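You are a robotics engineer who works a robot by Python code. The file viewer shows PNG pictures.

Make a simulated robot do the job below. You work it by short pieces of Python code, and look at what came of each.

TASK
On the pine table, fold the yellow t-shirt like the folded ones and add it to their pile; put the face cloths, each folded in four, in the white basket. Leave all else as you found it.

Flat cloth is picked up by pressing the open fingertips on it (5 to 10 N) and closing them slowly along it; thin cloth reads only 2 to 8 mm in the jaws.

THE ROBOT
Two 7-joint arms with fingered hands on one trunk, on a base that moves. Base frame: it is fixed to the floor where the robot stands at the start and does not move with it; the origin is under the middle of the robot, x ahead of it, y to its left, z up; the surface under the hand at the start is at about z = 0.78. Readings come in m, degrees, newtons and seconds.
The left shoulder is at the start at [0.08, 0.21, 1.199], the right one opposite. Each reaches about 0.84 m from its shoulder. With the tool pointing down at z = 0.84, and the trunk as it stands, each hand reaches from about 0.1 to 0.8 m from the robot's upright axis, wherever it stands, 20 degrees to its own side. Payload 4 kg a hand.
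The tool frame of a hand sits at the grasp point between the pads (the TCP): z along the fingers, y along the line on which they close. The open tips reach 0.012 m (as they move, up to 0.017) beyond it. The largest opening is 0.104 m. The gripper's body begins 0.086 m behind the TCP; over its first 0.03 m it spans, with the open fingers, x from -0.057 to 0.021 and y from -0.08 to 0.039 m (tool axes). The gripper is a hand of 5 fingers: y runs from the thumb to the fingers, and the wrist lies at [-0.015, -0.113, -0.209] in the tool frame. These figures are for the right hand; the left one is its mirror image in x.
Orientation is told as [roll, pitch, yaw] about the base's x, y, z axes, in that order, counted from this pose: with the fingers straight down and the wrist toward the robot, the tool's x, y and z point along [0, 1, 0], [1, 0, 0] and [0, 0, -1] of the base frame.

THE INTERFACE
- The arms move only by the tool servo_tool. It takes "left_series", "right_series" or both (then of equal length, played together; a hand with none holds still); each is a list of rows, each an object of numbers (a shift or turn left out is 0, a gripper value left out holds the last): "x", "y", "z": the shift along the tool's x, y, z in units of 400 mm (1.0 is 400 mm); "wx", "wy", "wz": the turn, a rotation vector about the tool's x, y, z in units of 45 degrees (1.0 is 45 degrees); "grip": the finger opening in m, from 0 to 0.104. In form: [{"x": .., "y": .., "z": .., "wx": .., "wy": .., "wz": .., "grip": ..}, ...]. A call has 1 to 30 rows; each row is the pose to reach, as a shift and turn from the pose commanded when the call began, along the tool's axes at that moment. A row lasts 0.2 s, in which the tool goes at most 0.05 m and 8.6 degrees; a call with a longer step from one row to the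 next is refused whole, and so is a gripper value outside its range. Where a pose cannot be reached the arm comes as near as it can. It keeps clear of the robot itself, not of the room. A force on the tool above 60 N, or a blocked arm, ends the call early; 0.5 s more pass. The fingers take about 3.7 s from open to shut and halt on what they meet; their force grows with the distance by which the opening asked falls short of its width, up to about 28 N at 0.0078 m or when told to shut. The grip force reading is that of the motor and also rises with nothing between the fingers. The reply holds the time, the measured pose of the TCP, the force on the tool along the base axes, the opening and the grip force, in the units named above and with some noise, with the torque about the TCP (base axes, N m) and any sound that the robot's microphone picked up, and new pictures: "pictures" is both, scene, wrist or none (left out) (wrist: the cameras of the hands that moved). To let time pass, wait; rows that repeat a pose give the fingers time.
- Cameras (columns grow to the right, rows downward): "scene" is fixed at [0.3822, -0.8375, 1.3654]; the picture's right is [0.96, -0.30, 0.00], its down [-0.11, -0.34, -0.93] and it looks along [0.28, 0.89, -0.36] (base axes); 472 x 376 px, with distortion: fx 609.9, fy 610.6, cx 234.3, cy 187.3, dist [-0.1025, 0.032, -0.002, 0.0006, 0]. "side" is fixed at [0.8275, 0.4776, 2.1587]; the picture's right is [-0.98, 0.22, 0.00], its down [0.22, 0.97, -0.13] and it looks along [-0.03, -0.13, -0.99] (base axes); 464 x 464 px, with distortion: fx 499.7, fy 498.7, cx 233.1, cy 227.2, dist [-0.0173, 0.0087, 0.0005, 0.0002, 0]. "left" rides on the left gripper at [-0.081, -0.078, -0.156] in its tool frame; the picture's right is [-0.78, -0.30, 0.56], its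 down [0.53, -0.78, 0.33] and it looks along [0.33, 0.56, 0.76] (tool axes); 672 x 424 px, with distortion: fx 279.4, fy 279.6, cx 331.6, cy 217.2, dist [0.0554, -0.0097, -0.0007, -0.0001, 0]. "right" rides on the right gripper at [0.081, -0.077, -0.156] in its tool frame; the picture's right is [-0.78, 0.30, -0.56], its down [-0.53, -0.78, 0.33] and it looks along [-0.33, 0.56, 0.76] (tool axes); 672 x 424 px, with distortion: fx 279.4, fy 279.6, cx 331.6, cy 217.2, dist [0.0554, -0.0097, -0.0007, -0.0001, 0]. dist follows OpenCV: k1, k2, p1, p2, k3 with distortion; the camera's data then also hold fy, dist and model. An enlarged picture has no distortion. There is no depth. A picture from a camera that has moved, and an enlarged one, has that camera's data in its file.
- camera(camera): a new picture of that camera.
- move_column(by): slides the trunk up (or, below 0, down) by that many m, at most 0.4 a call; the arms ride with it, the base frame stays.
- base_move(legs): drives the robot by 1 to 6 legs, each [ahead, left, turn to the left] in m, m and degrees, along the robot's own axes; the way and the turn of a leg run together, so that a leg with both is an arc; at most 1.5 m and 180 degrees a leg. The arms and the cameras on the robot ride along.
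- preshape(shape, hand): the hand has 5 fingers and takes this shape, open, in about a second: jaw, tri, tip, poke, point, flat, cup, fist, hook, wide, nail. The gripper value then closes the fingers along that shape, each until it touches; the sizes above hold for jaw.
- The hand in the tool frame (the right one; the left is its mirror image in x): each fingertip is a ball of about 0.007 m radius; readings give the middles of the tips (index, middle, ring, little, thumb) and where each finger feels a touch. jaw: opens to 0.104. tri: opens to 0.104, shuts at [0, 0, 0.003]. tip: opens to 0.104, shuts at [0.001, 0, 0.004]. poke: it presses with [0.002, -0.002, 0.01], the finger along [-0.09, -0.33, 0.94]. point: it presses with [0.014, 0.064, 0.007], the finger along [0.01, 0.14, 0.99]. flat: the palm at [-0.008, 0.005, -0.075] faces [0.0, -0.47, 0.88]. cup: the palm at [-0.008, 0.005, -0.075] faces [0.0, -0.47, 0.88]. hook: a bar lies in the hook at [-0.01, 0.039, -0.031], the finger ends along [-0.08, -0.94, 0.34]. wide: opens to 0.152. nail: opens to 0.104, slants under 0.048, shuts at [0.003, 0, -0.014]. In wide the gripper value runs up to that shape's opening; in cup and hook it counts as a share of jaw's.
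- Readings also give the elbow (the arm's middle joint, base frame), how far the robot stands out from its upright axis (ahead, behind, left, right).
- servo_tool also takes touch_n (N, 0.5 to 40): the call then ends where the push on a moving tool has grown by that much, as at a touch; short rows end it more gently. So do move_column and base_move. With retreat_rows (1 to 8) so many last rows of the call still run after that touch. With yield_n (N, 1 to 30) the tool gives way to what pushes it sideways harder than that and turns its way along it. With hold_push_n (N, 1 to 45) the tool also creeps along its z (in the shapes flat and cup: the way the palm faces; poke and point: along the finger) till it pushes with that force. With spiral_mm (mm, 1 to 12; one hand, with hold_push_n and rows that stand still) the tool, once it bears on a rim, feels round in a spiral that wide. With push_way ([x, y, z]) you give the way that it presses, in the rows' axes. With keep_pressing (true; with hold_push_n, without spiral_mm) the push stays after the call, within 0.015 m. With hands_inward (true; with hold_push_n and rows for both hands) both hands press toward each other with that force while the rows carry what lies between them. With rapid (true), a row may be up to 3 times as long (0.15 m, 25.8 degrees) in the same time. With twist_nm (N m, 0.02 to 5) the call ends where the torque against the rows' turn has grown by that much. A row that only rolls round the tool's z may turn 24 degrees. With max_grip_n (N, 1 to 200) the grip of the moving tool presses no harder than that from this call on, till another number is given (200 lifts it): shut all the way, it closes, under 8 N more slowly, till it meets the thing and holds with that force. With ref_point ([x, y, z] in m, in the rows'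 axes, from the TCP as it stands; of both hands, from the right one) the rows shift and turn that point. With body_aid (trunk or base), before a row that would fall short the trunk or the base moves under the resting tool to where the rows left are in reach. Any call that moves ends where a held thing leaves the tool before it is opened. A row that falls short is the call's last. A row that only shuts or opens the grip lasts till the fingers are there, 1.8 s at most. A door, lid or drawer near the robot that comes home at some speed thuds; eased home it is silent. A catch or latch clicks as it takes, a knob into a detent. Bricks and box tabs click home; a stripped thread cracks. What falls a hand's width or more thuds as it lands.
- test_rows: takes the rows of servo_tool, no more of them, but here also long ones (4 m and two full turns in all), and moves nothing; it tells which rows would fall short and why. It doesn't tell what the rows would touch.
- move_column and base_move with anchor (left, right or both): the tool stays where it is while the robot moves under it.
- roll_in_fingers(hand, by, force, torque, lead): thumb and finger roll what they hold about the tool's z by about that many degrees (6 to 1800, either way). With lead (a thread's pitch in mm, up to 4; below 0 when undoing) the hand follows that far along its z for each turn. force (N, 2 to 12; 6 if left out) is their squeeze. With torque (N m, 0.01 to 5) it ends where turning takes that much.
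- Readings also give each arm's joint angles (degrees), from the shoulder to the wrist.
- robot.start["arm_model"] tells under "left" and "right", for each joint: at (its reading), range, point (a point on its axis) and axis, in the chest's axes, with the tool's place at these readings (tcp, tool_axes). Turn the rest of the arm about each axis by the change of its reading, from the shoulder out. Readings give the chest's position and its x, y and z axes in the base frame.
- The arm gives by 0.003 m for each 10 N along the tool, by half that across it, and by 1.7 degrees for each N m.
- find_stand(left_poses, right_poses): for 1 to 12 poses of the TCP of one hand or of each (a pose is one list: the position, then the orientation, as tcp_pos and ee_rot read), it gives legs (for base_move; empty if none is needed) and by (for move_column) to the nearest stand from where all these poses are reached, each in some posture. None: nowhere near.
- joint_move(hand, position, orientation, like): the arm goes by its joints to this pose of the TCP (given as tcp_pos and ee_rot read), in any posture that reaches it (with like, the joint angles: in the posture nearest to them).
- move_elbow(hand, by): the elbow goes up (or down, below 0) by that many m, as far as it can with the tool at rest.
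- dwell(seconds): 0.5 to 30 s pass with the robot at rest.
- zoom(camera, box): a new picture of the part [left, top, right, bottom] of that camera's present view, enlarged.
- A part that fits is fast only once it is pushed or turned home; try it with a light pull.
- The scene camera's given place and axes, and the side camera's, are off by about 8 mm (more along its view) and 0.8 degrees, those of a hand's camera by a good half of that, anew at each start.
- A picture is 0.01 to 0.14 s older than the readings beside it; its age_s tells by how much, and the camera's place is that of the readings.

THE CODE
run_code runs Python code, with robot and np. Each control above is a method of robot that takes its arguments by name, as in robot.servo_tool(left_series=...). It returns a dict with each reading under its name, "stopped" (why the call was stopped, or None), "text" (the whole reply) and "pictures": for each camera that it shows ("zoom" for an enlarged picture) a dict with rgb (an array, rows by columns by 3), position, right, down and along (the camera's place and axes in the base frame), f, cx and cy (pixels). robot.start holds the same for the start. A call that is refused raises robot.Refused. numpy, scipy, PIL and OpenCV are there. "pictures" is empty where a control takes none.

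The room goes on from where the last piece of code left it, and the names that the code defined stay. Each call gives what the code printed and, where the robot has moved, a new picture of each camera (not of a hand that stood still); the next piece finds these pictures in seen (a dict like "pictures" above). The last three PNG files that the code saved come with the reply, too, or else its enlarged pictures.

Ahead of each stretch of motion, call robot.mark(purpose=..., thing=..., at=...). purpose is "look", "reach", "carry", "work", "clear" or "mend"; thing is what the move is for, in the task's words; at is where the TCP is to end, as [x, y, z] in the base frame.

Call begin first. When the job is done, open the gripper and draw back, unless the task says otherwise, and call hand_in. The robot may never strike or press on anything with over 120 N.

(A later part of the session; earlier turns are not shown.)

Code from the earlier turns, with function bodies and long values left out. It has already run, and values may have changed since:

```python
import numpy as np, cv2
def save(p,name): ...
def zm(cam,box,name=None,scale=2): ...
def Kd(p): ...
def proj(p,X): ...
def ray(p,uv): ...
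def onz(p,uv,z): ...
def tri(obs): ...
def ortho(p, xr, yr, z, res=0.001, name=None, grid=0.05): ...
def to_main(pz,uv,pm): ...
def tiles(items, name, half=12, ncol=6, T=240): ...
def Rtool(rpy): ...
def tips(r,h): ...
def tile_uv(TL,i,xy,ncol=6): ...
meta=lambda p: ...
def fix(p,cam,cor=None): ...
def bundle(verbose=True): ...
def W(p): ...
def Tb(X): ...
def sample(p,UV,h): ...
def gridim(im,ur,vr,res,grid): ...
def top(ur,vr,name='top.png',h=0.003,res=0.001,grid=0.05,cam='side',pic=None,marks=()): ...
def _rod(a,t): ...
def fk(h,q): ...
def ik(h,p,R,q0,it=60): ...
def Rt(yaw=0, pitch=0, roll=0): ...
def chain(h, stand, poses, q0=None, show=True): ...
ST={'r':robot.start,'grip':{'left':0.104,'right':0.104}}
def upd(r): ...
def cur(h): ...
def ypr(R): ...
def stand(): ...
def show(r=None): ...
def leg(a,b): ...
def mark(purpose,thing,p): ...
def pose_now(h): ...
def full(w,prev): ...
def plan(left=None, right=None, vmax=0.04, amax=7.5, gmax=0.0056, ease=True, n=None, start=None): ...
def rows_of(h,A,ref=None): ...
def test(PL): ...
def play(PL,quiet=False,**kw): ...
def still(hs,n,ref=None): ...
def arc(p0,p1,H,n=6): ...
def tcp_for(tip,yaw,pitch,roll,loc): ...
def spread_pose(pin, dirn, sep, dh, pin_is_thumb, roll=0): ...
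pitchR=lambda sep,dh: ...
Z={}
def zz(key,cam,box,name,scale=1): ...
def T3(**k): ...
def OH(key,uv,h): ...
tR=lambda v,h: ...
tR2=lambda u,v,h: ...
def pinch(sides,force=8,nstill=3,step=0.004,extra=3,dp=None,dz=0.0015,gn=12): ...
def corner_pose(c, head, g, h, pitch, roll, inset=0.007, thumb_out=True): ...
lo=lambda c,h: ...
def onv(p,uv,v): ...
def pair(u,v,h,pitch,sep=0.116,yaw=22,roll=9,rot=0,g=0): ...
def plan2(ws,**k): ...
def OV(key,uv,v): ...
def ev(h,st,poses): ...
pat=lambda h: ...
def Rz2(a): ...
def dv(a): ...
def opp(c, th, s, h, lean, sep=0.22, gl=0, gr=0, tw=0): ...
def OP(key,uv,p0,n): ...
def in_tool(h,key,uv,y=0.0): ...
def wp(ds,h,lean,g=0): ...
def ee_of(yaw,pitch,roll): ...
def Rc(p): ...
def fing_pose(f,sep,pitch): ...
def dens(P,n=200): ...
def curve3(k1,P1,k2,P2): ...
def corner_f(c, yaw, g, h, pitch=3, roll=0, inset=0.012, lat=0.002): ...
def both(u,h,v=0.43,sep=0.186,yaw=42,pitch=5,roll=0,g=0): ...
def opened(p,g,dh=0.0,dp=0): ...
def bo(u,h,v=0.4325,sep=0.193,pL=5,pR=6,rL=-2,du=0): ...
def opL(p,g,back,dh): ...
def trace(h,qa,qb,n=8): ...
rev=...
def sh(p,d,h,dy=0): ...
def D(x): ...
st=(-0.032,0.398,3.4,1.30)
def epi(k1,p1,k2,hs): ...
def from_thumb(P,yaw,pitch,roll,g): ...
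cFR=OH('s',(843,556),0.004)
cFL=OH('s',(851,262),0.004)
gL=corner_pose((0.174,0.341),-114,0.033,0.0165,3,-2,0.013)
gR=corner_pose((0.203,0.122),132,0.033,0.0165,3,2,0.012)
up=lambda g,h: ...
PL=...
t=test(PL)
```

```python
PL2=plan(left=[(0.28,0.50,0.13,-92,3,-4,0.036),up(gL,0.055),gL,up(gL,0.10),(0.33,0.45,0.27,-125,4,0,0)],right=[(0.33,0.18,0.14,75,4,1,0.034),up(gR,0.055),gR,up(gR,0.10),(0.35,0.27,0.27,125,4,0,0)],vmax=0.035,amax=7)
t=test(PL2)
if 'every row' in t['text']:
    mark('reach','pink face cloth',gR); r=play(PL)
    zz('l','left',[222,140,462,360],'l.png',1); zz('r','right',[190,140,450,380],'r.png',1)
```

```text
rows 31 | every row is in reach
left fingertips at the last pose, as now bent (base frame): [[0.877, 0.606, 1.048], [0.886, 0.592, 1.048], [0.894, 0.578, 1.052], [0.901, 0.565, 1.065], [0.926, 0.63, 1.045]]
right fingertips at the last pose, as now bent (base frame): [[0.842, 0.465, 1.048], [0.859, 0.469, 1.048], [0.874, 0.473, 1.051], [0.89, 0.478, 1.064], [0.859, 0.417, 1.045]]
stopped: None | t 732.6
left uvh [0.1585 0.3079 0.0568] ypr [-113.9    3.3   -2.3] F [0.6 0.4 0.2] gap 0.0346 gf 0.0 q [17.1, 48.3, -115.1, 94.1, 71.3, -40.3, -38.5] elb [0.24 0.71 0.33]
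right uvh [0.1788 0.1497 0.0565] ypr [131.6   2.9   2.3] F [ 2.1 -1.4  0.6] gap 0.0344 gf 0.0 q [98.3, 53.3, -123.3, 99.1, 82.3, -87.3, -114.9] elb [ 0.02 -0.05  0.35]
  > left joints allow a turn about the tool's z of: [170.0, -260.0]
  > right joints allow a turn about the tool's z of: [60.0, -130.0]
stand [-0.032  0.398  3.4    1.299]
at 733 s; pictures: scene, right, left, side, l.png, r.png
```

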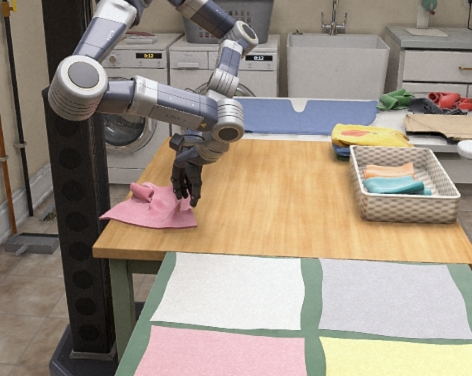

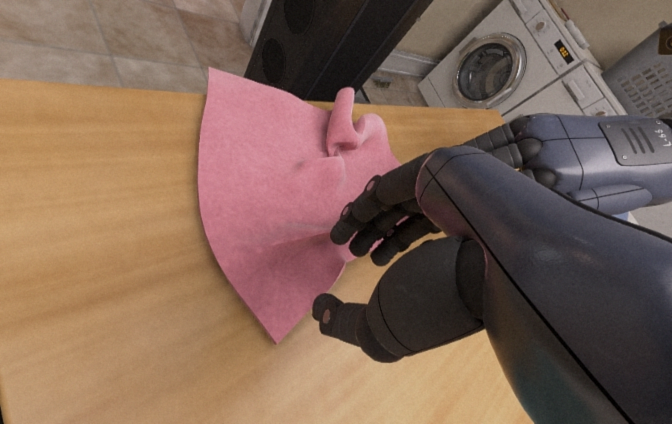

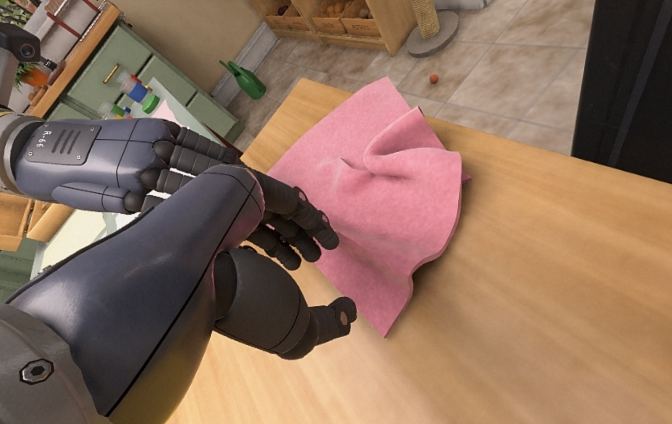

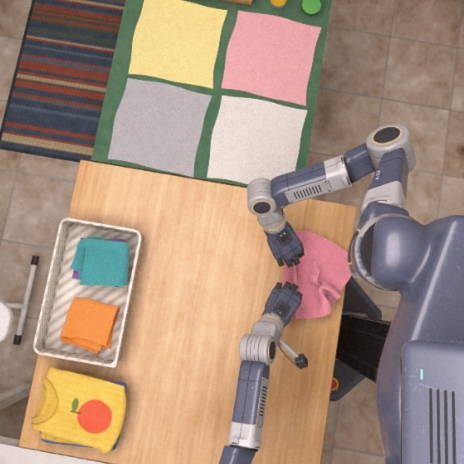

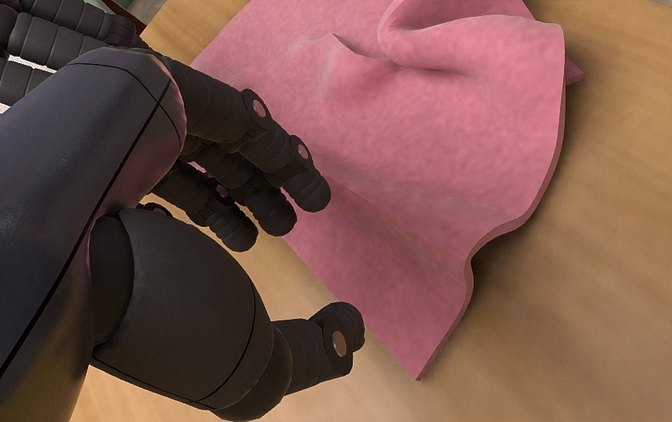

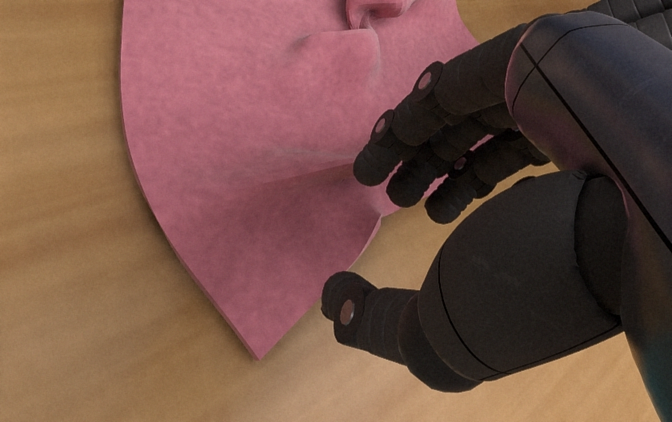

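```python
cL=OH('l',(417,378),0.0045); cR=OH('r',(260,358),0.0045); print(cL,cR)
if np.linalg.norm(cL[:2]-(0.174,0.341))<0.008 and np.linalg.norm(cR[:2]-(0.203,0.122))<0.008:
    gL=corner_pose(cL[:2],-115,0.033,0.0165,3,-2,0.013); gR=corner_pose(cR[:2],134,0.033,0.0165,3,2,0.012); print(gL,gR)
    PL=plan(left=[gL],right=[gR],vmax=0.02)
    t=test(PL)
    if 'every row' in t['text']:
        r=play(PL,quiet=True)
        r=pinch({'left':1,'right':1},force=8,dp={'left':2,'right':2})
        zz('l','left',[222,140,462,360],'l.png',1); zz('r','right',[190,140,450,380],'r.png',1)
```

```text
[0.17196546 0.34094411 0.0045    ] [0.20482922 0.11758596 0.0045    ]
(np.float64(0.15643423958734914), np.float64(0.30763730037322495), 0.0165, -115, 3, -2, 0.033) (np.float64(0.1799951801783809), np.float64(0.14330235962048585), 0.0165, 134, 3, 2, 0.033)
rows 5 | every row is in reach
left fingertips at the last pose, as now bent (base frame): [[0.666, 0.538, 0.793], [0.678, 0.526, 0.793], [0.688, 0.514, 0.796], [0.697, 0.5, 0.808], [0.706, 0.567, 0.792]]
right fingertips at the last pose, as now bent (base frame): [[0.632, 0.408, 0.794], [0.648, 0.415, 0.793], [0.663, 0.421, 0.797], [0.678, 0.428, 0.808], [0.655, 0.367, 0.792]]
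stopped: None | t 737.6
left uvh [0.1499 0.2945 0.0138] ypr [-115.4    5.    -2.1] F [3.6 3.4 8.7] gap 0.009 gf 11.6 q [14.2, 42.7, -115.2, 84.7, 75.3, -36.2, -48.8] elb [0.23 0.69 0.3 ]
right uvh [0.1694 0.1539 0.0119] ypr [133.9   5.3   2. ] F [ 3.7 -0.1  7.4] gap 0.0139 gf 11.8 q [96.6, 49.2, -126.6, 90.0, 81.1, -84.7, -122.0] elb [ 0.03 -0.04  0.33]
  > left_mean force: [4.46, 2.15, 7.56]
  > right_mean force: [3.41, -2.22, 7.85]
  > left joints allow a turn about the tool's z of: [160.0, -250.0]
  > right joints allow a turn about the tool's z of: [50.0, -120.0]
stand [-0.032  0.398  3.4    1.299]
at 738 s; pictures: scene, right, left, side, l.png, r.png
```

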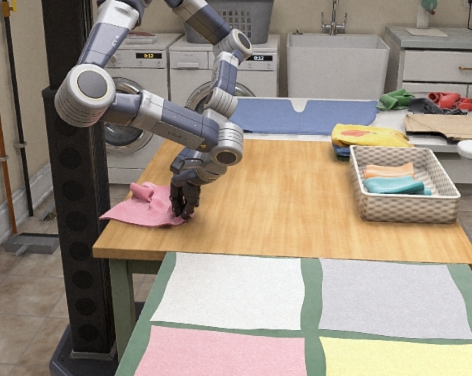

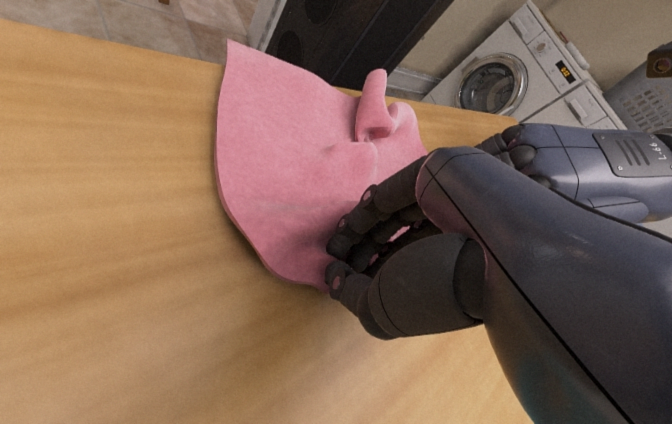

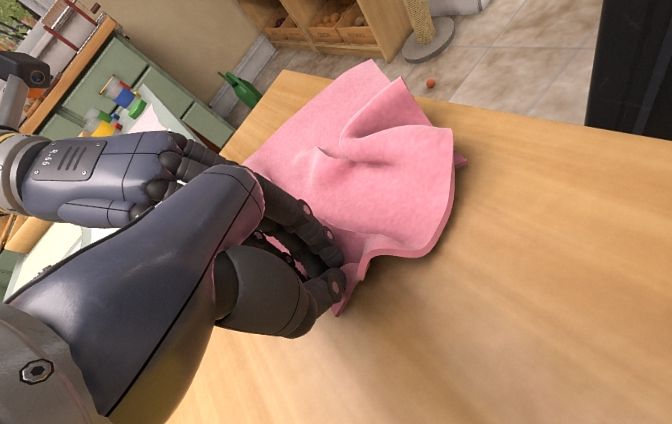

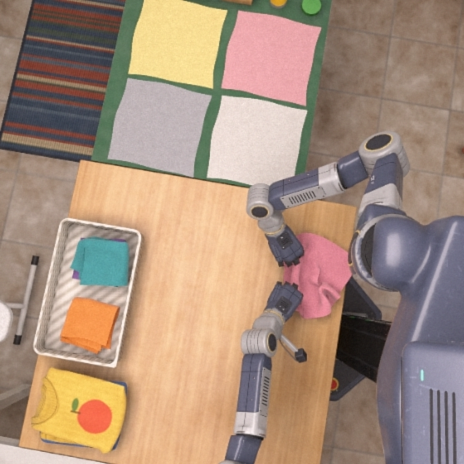

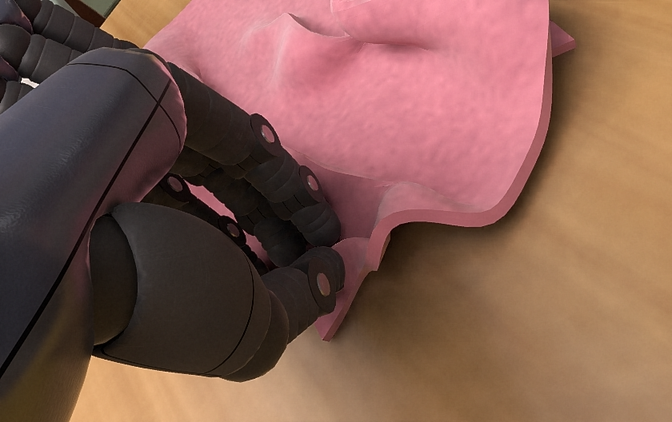

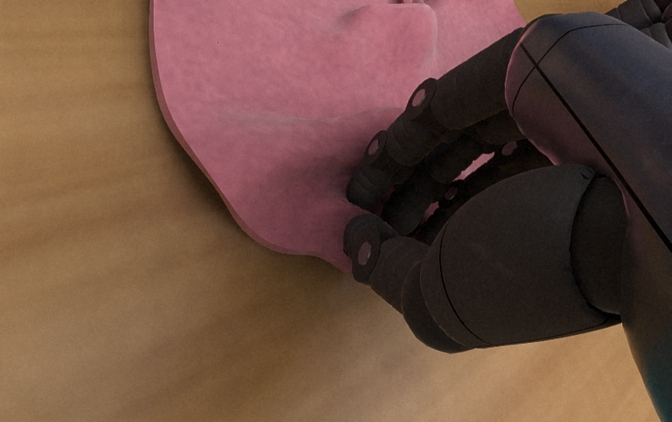

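```python
pl,pr=pose_now('left'),pose_now('right')
mark('work','pink face cloth',(0.35,0.36,0.27))
PL=plan(left=[(pl[0]+0.002,pl[1]+0.001,0.03,None,None,None,0),(pl[0]+0.015,pl[1]+0.012,0.06,None,None,None,0)],right=[(pr[0]+0.002,pr[1],0.03,None,None,None,0),(pr[0]+0.012,pr[1]+0.004,0.06,None,None,None,0)],vmax=0.012)
r=play(PL)
zz('l','left',[222,140,462,360],'l.png',1); zz('r','right',[190,140,450,380],'r.png',1)
```

```text
stopped: None | t 739.4
left uvh [0.1645 0.3061 0.057 ] ypr [-115.4    4.8   -2.2] F [ 1.   0.8 -1.3] gap 0.0062 gf 12.2 q [17.7, 47.6, -113.7, 92.4, 75.6, -41.1, -45.0] elb [0.24 0.71 0.32]
right uvh [0.1812 0.1576 0.0579] ypr [133.9   5.2   2.1] F [1.5 0.3 1.6] gap 0.0134 gf 11.9 q [95.5, 52.2, -121.9, 97.3, 83.9, -89.3, -116.1] elb [ 0.03 -0.05  0.34]
  > left joints allow a turn about the tool's z of: [170.0, -260.0]
  > right joints allow a turn about the tool's z of: [60.0, -140.0]
stand [-0.032  0.398  3.4    1.299]
at 739 s; pictures: scene, right, left, side, l.png, r.png
```

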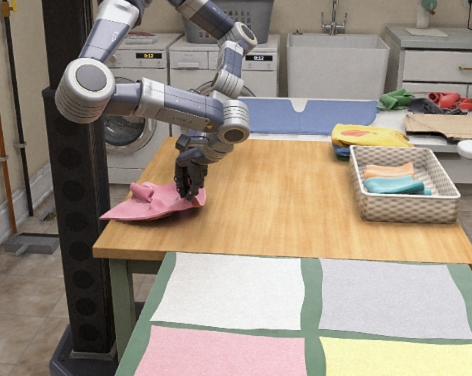

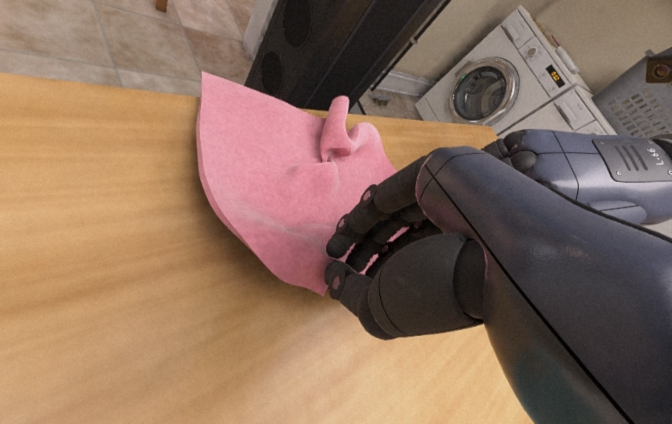

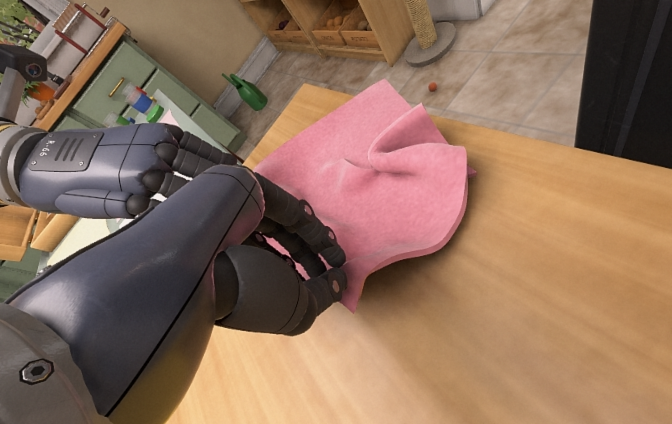

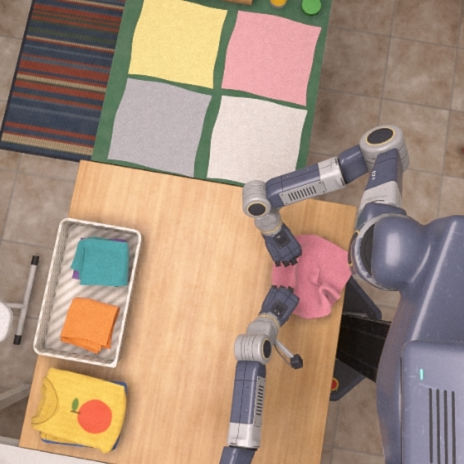

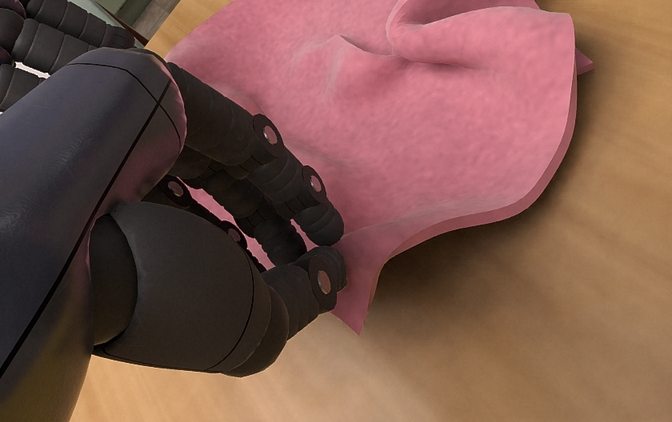

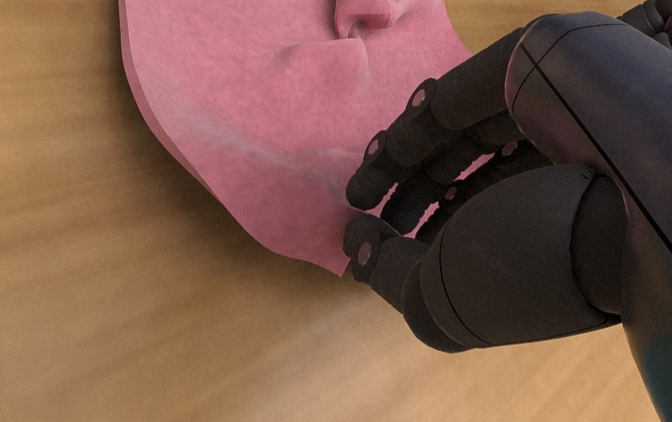

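```python
def tseq(left=None,right=None):
    kw={}
    for h,ws in(('left',left),('right',right)):
        if ws is not None: kw[h+'_series']=rows_of(h,np.array(ws,float))
    print(robot.test_rows(**kw)['text'][:700])
for v in (0.30,0.36):
    R=[(0.33,v-0.1,0.2,125,4,0,0),(0.49,v-0.09,0.25,125,4,0,0),(0.35,v-0.09,0.13,125,4,0,0),(0.46,v-0.09,0.03,125,4,0,0),(0.45,v-0.08,0.10,70,3,0,0),(0.44,v-0.05,0.10,10,3,0,0),(0.43,v-0.02,0.09,-45,3,0,0),(0.42,v,0.06,-90,3,2,0),(0.42,v,0.015,-90,6,2,0),(0.42,v,0.14,-88,4,0,0),(0.47,v+0.03,0.21,-65,8,0,0),(0.60,0.42,0.24,-20,18,0,0),(0.70,0.45,0.23,0,30,0,0),(0.72,0.45,0.18,0,48,0,0),(0.63,0.45,0.09,0,36,0,0)]
    print('right',v); tseq(right=R)
for v in (0.46,0.52):
    L=[(0.33,v+0.0,0.2,-125,4,0,0),(0.49,v+0.09,0.25,-125,4,0,0),(0.35,v+0.09,0.13,-125,4,0,0),(0.46,v+0.09,0.03,-125,4,0,0),(0.45,v+0.08,0.10,-70,3,0,0),(0.44,v+0.05,0.10,-10,3,0,0),(0.43,v+0.02,0.09,45,3,0,0),(0.42,v,0.06,90,3,-2,0),(0.42,v,0.015,90,6,-2,0),(0.42,v,0.14,88,4,0,0),(0.47,v,0.21,65,8,0,0),(0.60,0.46,0.24,20,18,0,0),(0.70,0.45,0.23,0,30,0,0),(0.72,0.45,0.18,0,48,0,0),(0.63,0.45,0.09,0,36,0,0)]
    print('left',v); tseq(left=L)
```

```text
right 0.3
every row is in reach
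right fingertips at the last pose, as now bent (base frame): [[1.193, 0.505, 0.877], [1.184, 0.49, 0.876], [1.177, 0.476, 0.877], [1.166, 0.463, 0.888], [1.177, 0.506, 0.869]]
right 0.36
every row is in reach
right fingertips at the last pose, as now bent (base frame): [[1.193, 0.505, 0.877], [1.184, 0.49, 0.876], [1.177, 0.476, 0.877], [1.166, 0.463, 0.888], [1.177, 0.506, 0.869]]
left 0.46
every row is in reach
left fingertips at the last pose, as now bent (base frame): [[1.186, 0.494, 0.875], [1.193, 0.51, 0.874], [1.193, 0.527, 0.874], [1.194, 0.543, 0.885], [1.176, 0.502, 0.868]]
left 0.52
every row is in reach
left fingertips at the last pose, as now bent (base frame): [[1.186, 0.494, 0.875], [1.193, 0.51, 0.874], [1.193, 0.527, 0.874], [1.194, 0.543, 0.885], [1.176, 0.502, 0.868]]
at 739 s; pictures: scene, side
```

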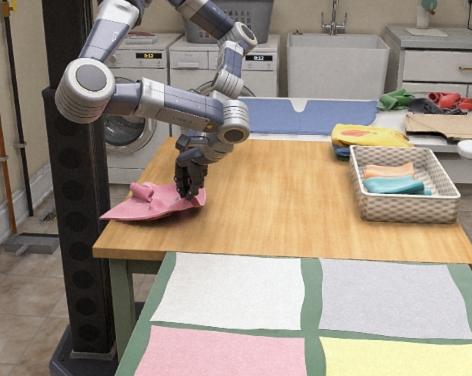

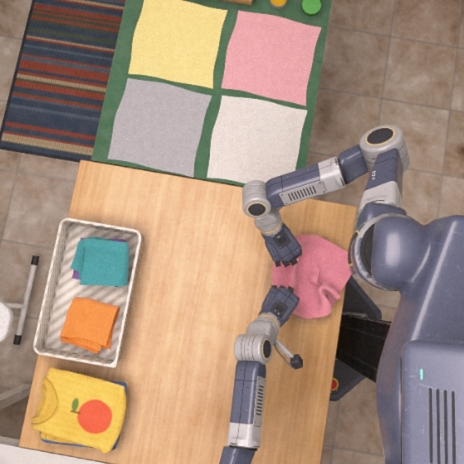

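```python
ws=[((0.205,0.335,0.135,-118,4,-1,0),(0.215,0.175,0.135,131,4,1,0)),((0.32,0.39,0.245,-122,4,0,0),(0.325,0.217,0.245,127,4,0,0)),rev(0.48,0.27,0.34,0.18)]
PL=plan2(ws,vmax=0.022,amax=5)
t=test(PL)
if 'every row' in t['text']:
    mark('work','pink face cloth',(0.48,0.34,0.27)); r=play(PL)
    zz('s','scene',[275,60,375,195],'s.png',1)
```

```text
rows 22 | every row is in reach
left fingertips at the last pose, as now bent (base frame): [[1.022, 0.542, 1.049], [1.031, 0.528, 1.048], [1.044, 0.517, 1.052], [1.052, 0.504, 1.064], [1.036, 0.546, 1.05]]
right fingertips at the last pose, as now bent (base frame): [[0.956, 0.387, 1.049], [0.973, 0.388, 1.05], [0.989, 0.391, 1.052], [1.004, 0.395, 1.064], [0.964, 0.371, 1.051]]
stopped: None | t 744.3
left uvh [0.4784 0.4323 0.2712] ypr [-124.7    3.7    0.2] F [ 1.4  0.3 -0.3] gap 0.0061 gf 12.2 q [11.6, 80.2, -80.0, 47.8, 116.6, -92.0, -91.8] elb [0.31 0.7  0.47]
right uvh [0.4792 0.2518 0.2711] ypr [ 1.252e+02  4.200e+00 -1.000e-01] F [1.5 1.6 1.5] gap 0.0134 gf 11.9 q [34.8, 75.2, -73.6, 57.6, 109.7, -101.9, -96.1] elb [0.29 0.02 0.44]
  > left joints allow a turn about the tool's z of: [40.0, -260.0]
  > right joints allow a turn about the tool's z of: [250.0, -80.0]
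stand [-0.032  0.398  3.4    1.301]
at 744 s; pictures: scene, right, left, side, s.png
```

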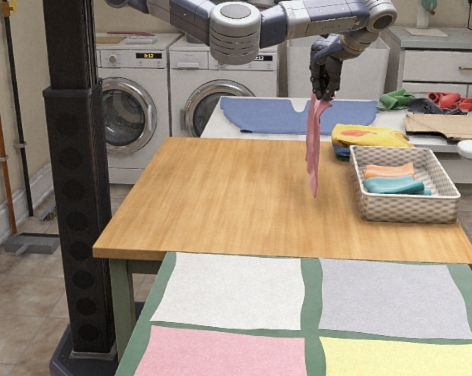

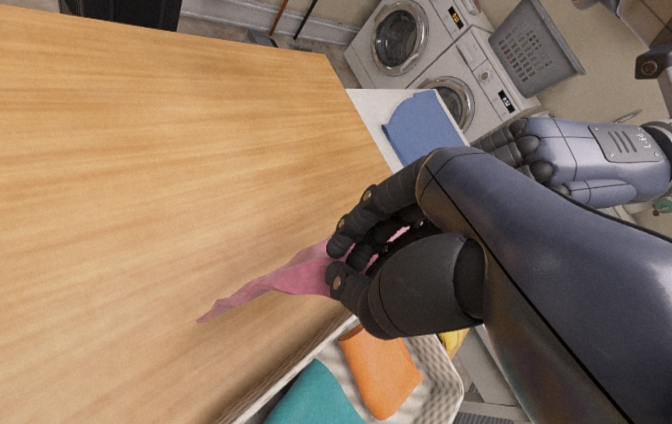

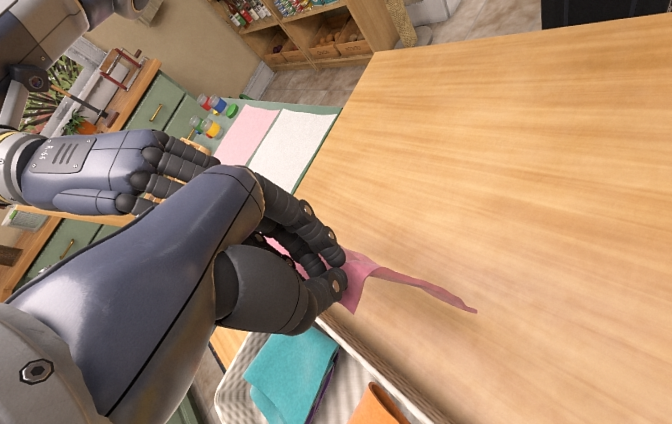

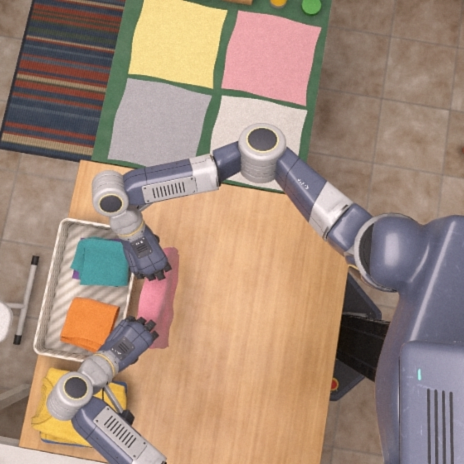

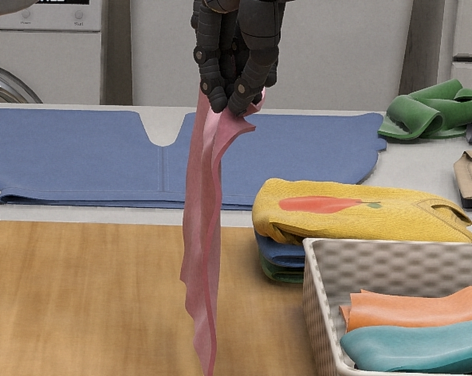

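```python
Z['R']=(fix(seen['right'],'right'),1); Z['L']=(fix(seen['left'],'left'),1); Z['S']=(fix(seen['scene'],'scene'),1); Z['T']=(fix(seen['side'],'side'),1)
a=T3(R=(197,321),S=(315,197),T=(178,248)); b=T3(L=(477,311),T=(167,347))
Lh=0.271-min(a[2],b[2]); print(Lh)
if 0.205<Lh<0.245:
    ws=[rev(0.475,Lh+0.018,0.34,0.18),rev(0.448,Lh-0.014,0.34,0.18),rev(0.39,0.174,0.34,0.18),rev(0.328,0.135,0.34,0.18),rev(0.345,0.125,0.34,0.18),rev(0.382,0.103,0.34,0.18),rev(0.408,0.072,0.34,0.18)]
    PL=plan2(ws,vmax=0.018,amax=5)
    t=test(PL)
    if 'every row' in t['text']:
        mark('work','pink face cloth',(0.408,0.34,0.072)); r=play(PL)
        top((0.27,0.57),(0.16,0.53),'t.png',res=0.0005,grid=0.02); zz('s','scene',[250,150,350,215],'s.png',2)
```

```text
[0.468  0.2131 0.0486] [np.float64(0.0092), np.float64(0.0032), np.float64(0.0082)]
[0.4497 0.4679 0.0537] [np.float64(0.0022), np.float64(0.0022)]
0.2223747721901359
rows 20 | every row is in reach
left fingertips at the last pose, as now bent (base frame): [[0.956, 0.566, 0.85], [0.965, 0.552, 0.849], [0.978, 0.541, 0.852], [0.985, 0.528, 0.865], [0.97, 0.57, 0.851]]
right fingertips at the last pose, as now bent (base frame): [[0.89, 0.41, 0.849], [0.907, 0.413, 0.85], [0.922, 0.415, 0.852], [0.938, 0.42, 0.864], [0.898, 0.395, 0.851]]
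stopped: None | t 749.3
left uvh [0.4085 0.4291 0.0723] ypr [-1.252e+02  4.200e+00  1.000e-01] F [ 0.6  0.6 -0.8] gap 0.0061 gf 12.3 q [15.3, 59.1, -90.2, 50.6, 108.2, -74.7, -102.2] elb [0.27 0.71 0.36]
right uvh [0.4083 0.2496 0.0715] ypr [1.252e+02 3.900e+00 1.000e-01] F [ 0.2 -0.2  1.9] gap 0.0134 gf 12.3 q [43.0, 53.9, -87.3, 60.2, 96.7, -85.7, -108.2] elb [0.23 0.02 0.34]
  > left joints allow a turn about the tool's z of: [80.0, -260.0]
  > right joints allow a turn about the tool's z of: [200.0, -90.0]
stand [-0.032  0.398  3.4    1.299]
at 749 s; pictures: scene, right, left, side, t.png, s.png
```

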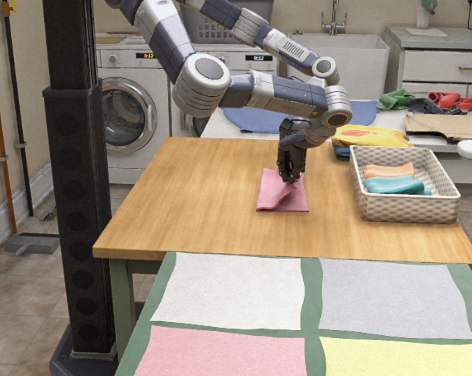

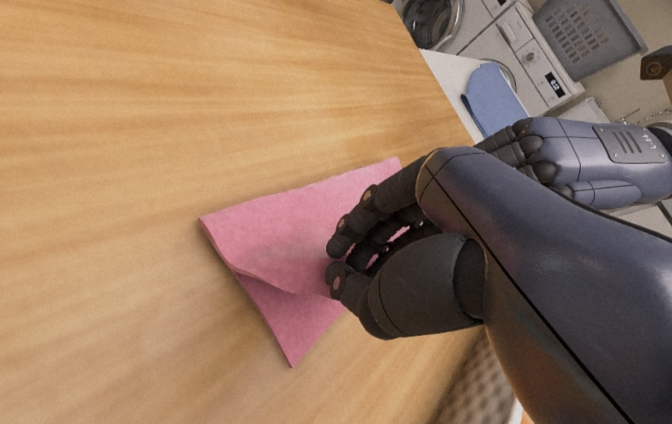

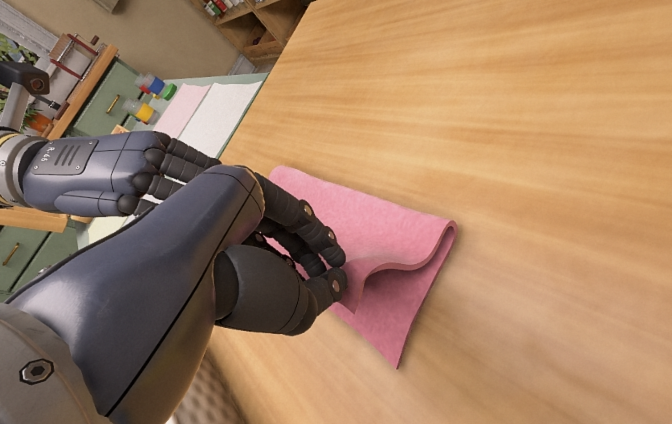

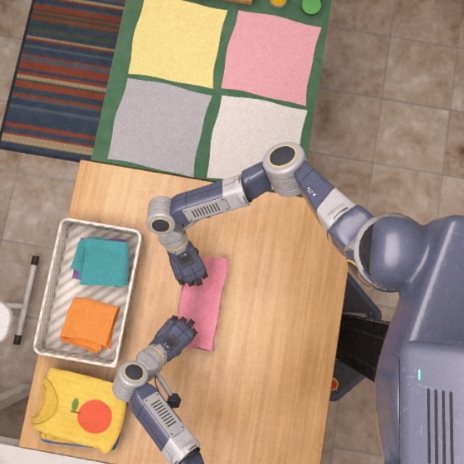

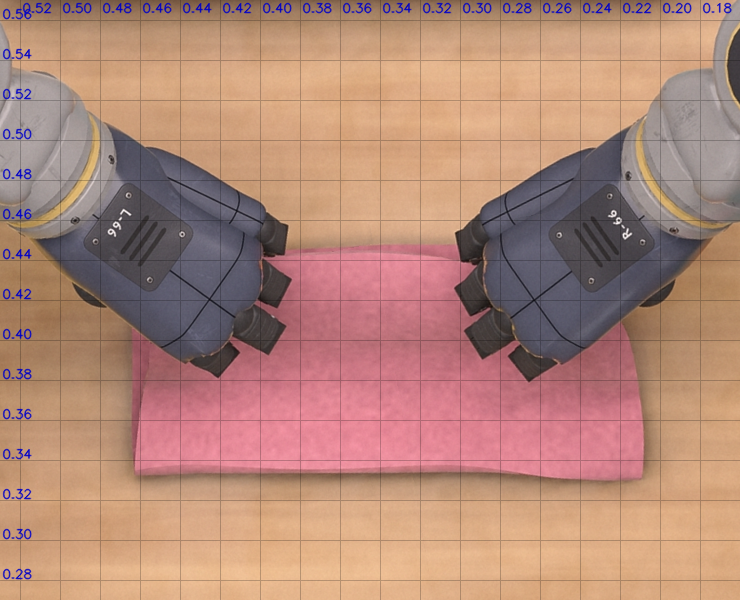

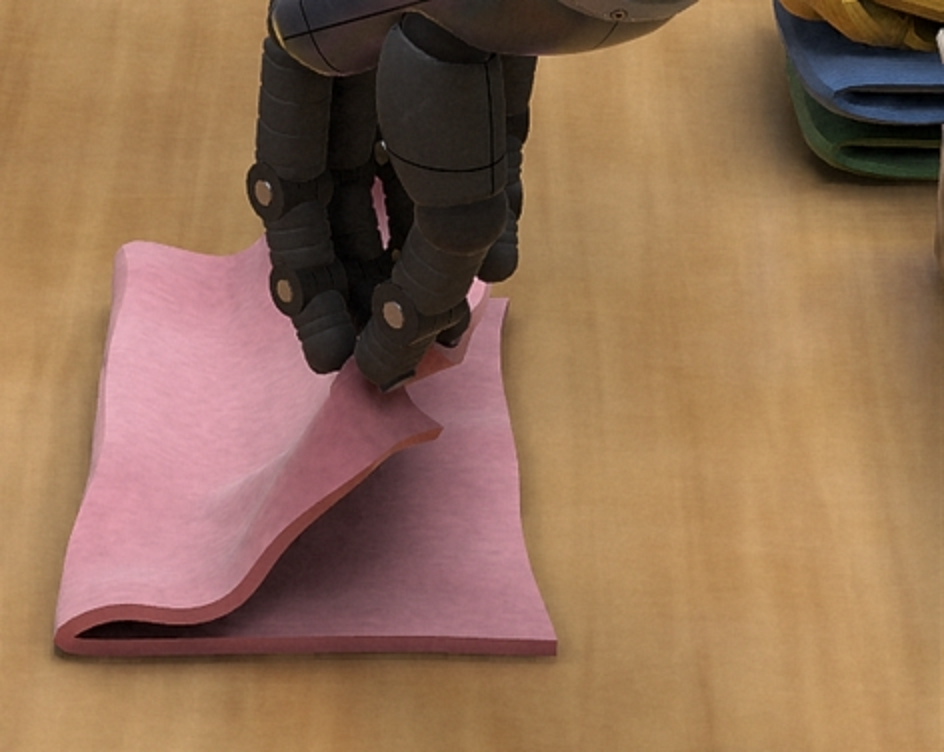

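```python
Z['R']=(fix(seen['right'],'right'),1); Z['L']=(fix(seen['left'],'left'),1)
cr=OH('R',(293,367),0.003); cl=OH('L',(397,368),0.003); print(cr,cl,OH('s',(556,640),0.004),OH('s',(508,298),0.004))
T3(s=(441,430),R=(327,298))
ws=[((cl[0]-0.027,cl[1]-0.032,0.048,-123,4,0,0),(cr[0]-0.031,cr[1]+0.033,0.048,124,4,0,0)),
    ((cl[0]-0.017,cl[1]-0.031,0.027,-120,4,0,0),(cr[0]-0.020,cr[1]+0.031,0.027,123,4,0,0))]
print(ws[1])
PL=plan2(ws,vmax=0.015,amax=4)
t=test(PL)
if 'every row' in t['text']:
    r=play(PL)
    zz('l','left',[222,140,500,400],'l.png',1); zz('r','right',[170,140,450,400],'r.png',1); zz('s','scene',[250,165,325,218],'s.png',2)
```

```text
[0.45520829 0.22565951 0.003     ] [0.44522413 0.46832443 0.003     ] [0.45579474 0.22807031 0.004     ] [0.44723009 0.47448236 0.004     ]
[0.4232 0.2463 0.0517] [np.float64(0.0021), np.float64(0.0021)]
((np.float64(0.4282241285973881), np.float64(0.437324431750847), 0.027, -120, 4, 0, 0), (np.float64(0.4352082895918142), np.float64(0.25665950654375597), 0.027, 123, 4, 0, 0))
rows 6 | every row is in reach
left fingertips at the last pose, as now bent (base frame): [[0.977, 0.565, 0.804], [0.987, 0.552, 0.803], [1.001, 0.542, 0.807], [1.01, 0.53, 0.819], [0.991, 0.571, 0.805]]
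right fingertips at the last pose, as now bent (base frame): [[0.918, 0.406, 0.805], [0.935, 0.409, 0.806], [0.951, 0.41, 0.808], [0.966, 0.414, 0.82], [0.926, 0.391, 0.807]]
stopped: None | t 751.1
left uvh [0.4283 0.437  0.0263] ypr [-119.8    4.2    0. ] F [ 0.3  0.4 -1. ] gap 0.0061 gf 12.2 q [10.5, 55.3, -86.8, 37.3, 108.7, -72.2, -108.3] elb [0.27 0.69 0.35]
right uvh [0.4352 0.2564 0.0271] ypr [122.8   4.   -0.2] F [-0.2  1.4  1. ] gap 0.0128 gf 12.0 q [33.8, 52.5, -84.7, 44.2, 98.8, -81.7, -115.8] elb [0.25 0.05 0.34]
  > left joints allow a turn about the tool's z of: [30.0, -60.0]
  > right joints allow a turn about the tool's z of: [180.0, -70.0]
stand [-0.032  0.398  3.4    1.3  ]
at 751 s; pictures: scene, right, left, side, l.png, r.png, s.png
```

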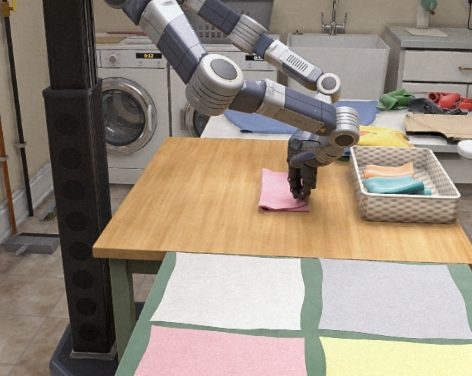

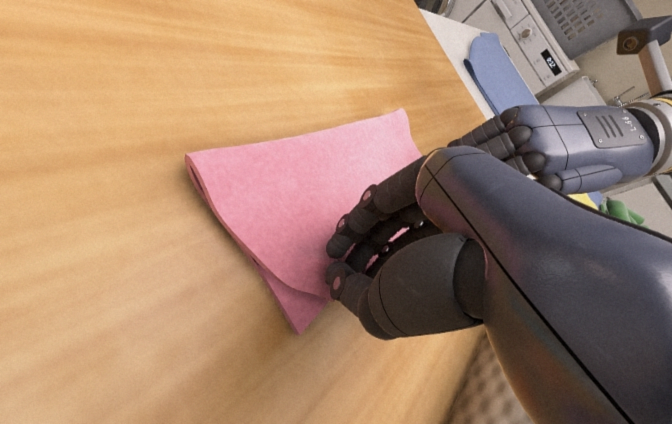

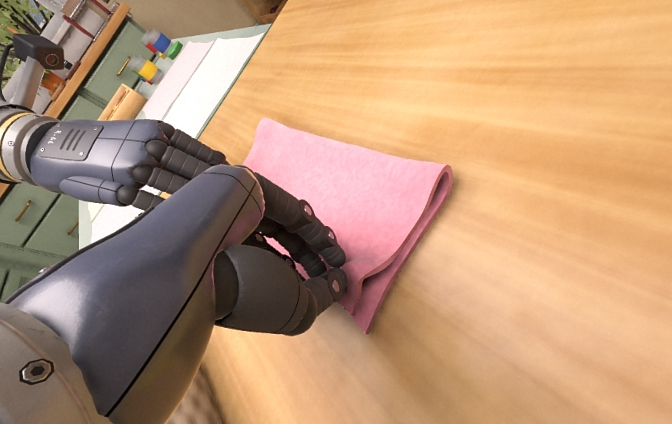

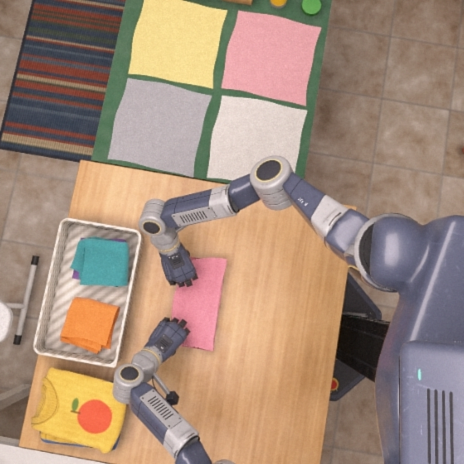

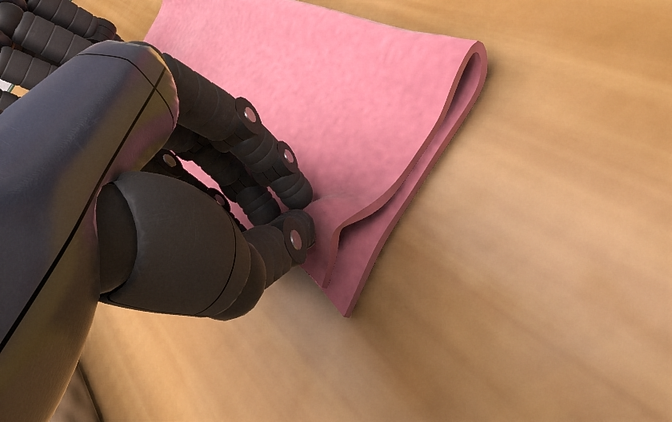

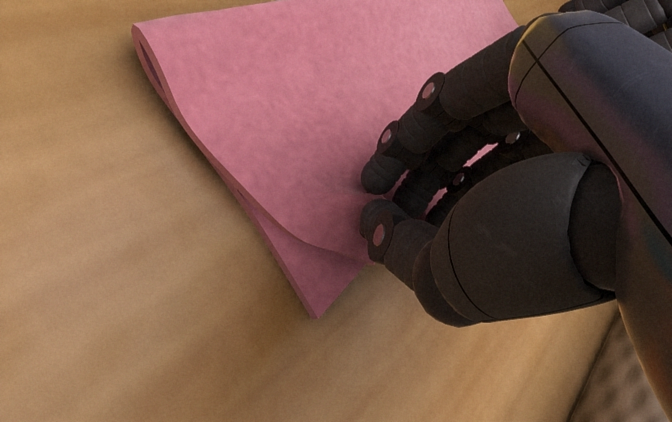

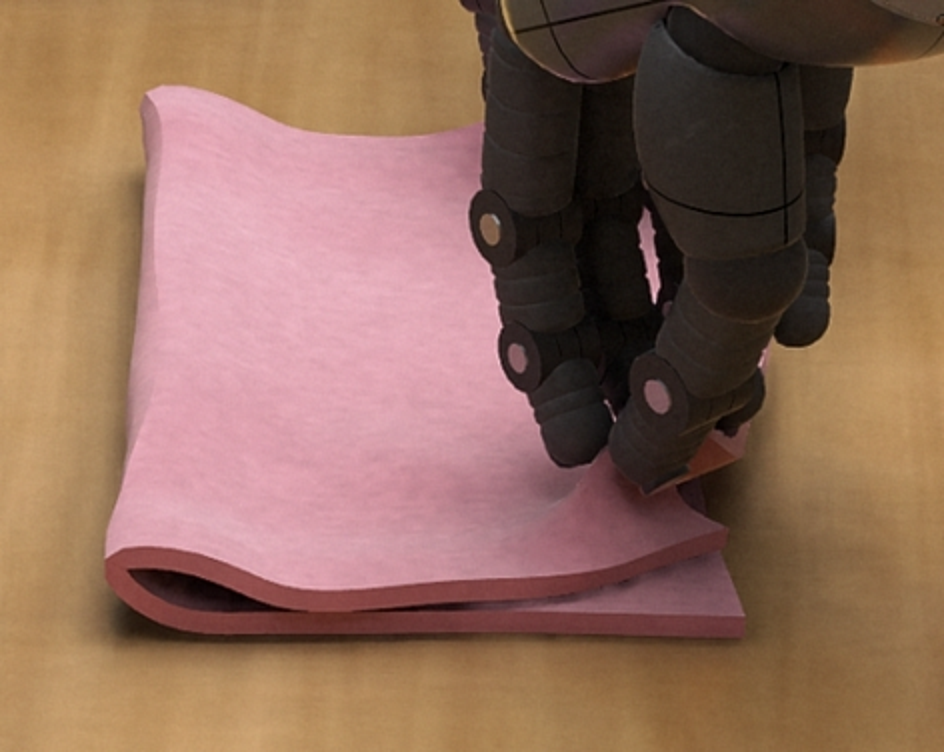

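```python
pl,pr=pose_now('left'),pose_now('right')
ws=[(tuple(opened(pl,0.018,-0.001,0)),tuple(opened(pr,0.018,-0.001,0))),
    (tuple(opened(pl,0.034,0.003,0)),tuple(opened(pr,0.034,0.003,0))),
    (tuple(opened(pl,0.038,0.03,0)),tuple(opened(pr,0.04,0.03,0))),
    ((0.41,0.56,0.12,-95,3,-3,0.04),(0.44,0.26,0.10,65,3,0,0.05)),
    ((0.37,0.65,0.16,-72,3,-5,0.04),(0.42,0.29,0.10,-15,3,0,0.058)),
    ((0.36,0.68,0.17,-65,3,-5,0.04),(0.39,0.335,0.085,-86,3,2,0.058))]
PL=plan2(ws,vmax=0.03,amax=7.5)
t=test(PL)
if 'every row' in t['text']:
    mark('reach','pink face cloth',(0.39,0.335,0.085)); r=play(PL)
    top((0.27,0.57),(0.16,0.53),'t.png',res=0.0005,grid=0.02); zz('s','scene',[250,165,325,218],'s.png',2)
```

```text
rows 38 | every row is in reach
left fingertips at the last pose, as now bent (base frame): [[1.012, 0.807, 0.949], [1.029, 0.808, 0.946], [1.045, 0.814, 0.948], [1.061, 0.813, 0.959], [1.016, 0.821, 0.949]]
right fingertips at the last pose, as now bent (base frame): [[0.916, 0.472, 0.863], [0.9, 0.478, 0.862], [0.885, 0.485, 0.864], [0.869, 0.488, 0.876], [0.916, 0.489, 0.864]]
stopped: None | t 760.9
left uvh [0.3599 0.6794 0.1692] ypr [-64.8   3.1  -5. ] F [-0.9  1.   1.1] gap 0.0387 gf 0.1 q [80.2, 64.8, -97.9, 92.0, 102.0, -65.5, -61.9] elb [0.05 0.88 0.39]
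right uvh [0.391  0.3353 0.0843] ypr [-85.9   3.    1.9] F [4.6 1.6 0.7] gap 0.0578 gf 0.0 q [101.3, -41.5, -105.9, 71.5, -79.0, -93.1, 102.7] elb [0.07 0.39 0.29]
  > left joints allow a turn about the tool's z of: [140.0, -130.0]
  > right joints allow a turn about the tool's z of: [10.0, -320.0]
stand [-0.032  0.398  3.4    1.3  ]
at 761 s; pictures: scene, right, left, side, t.png, s.png
```

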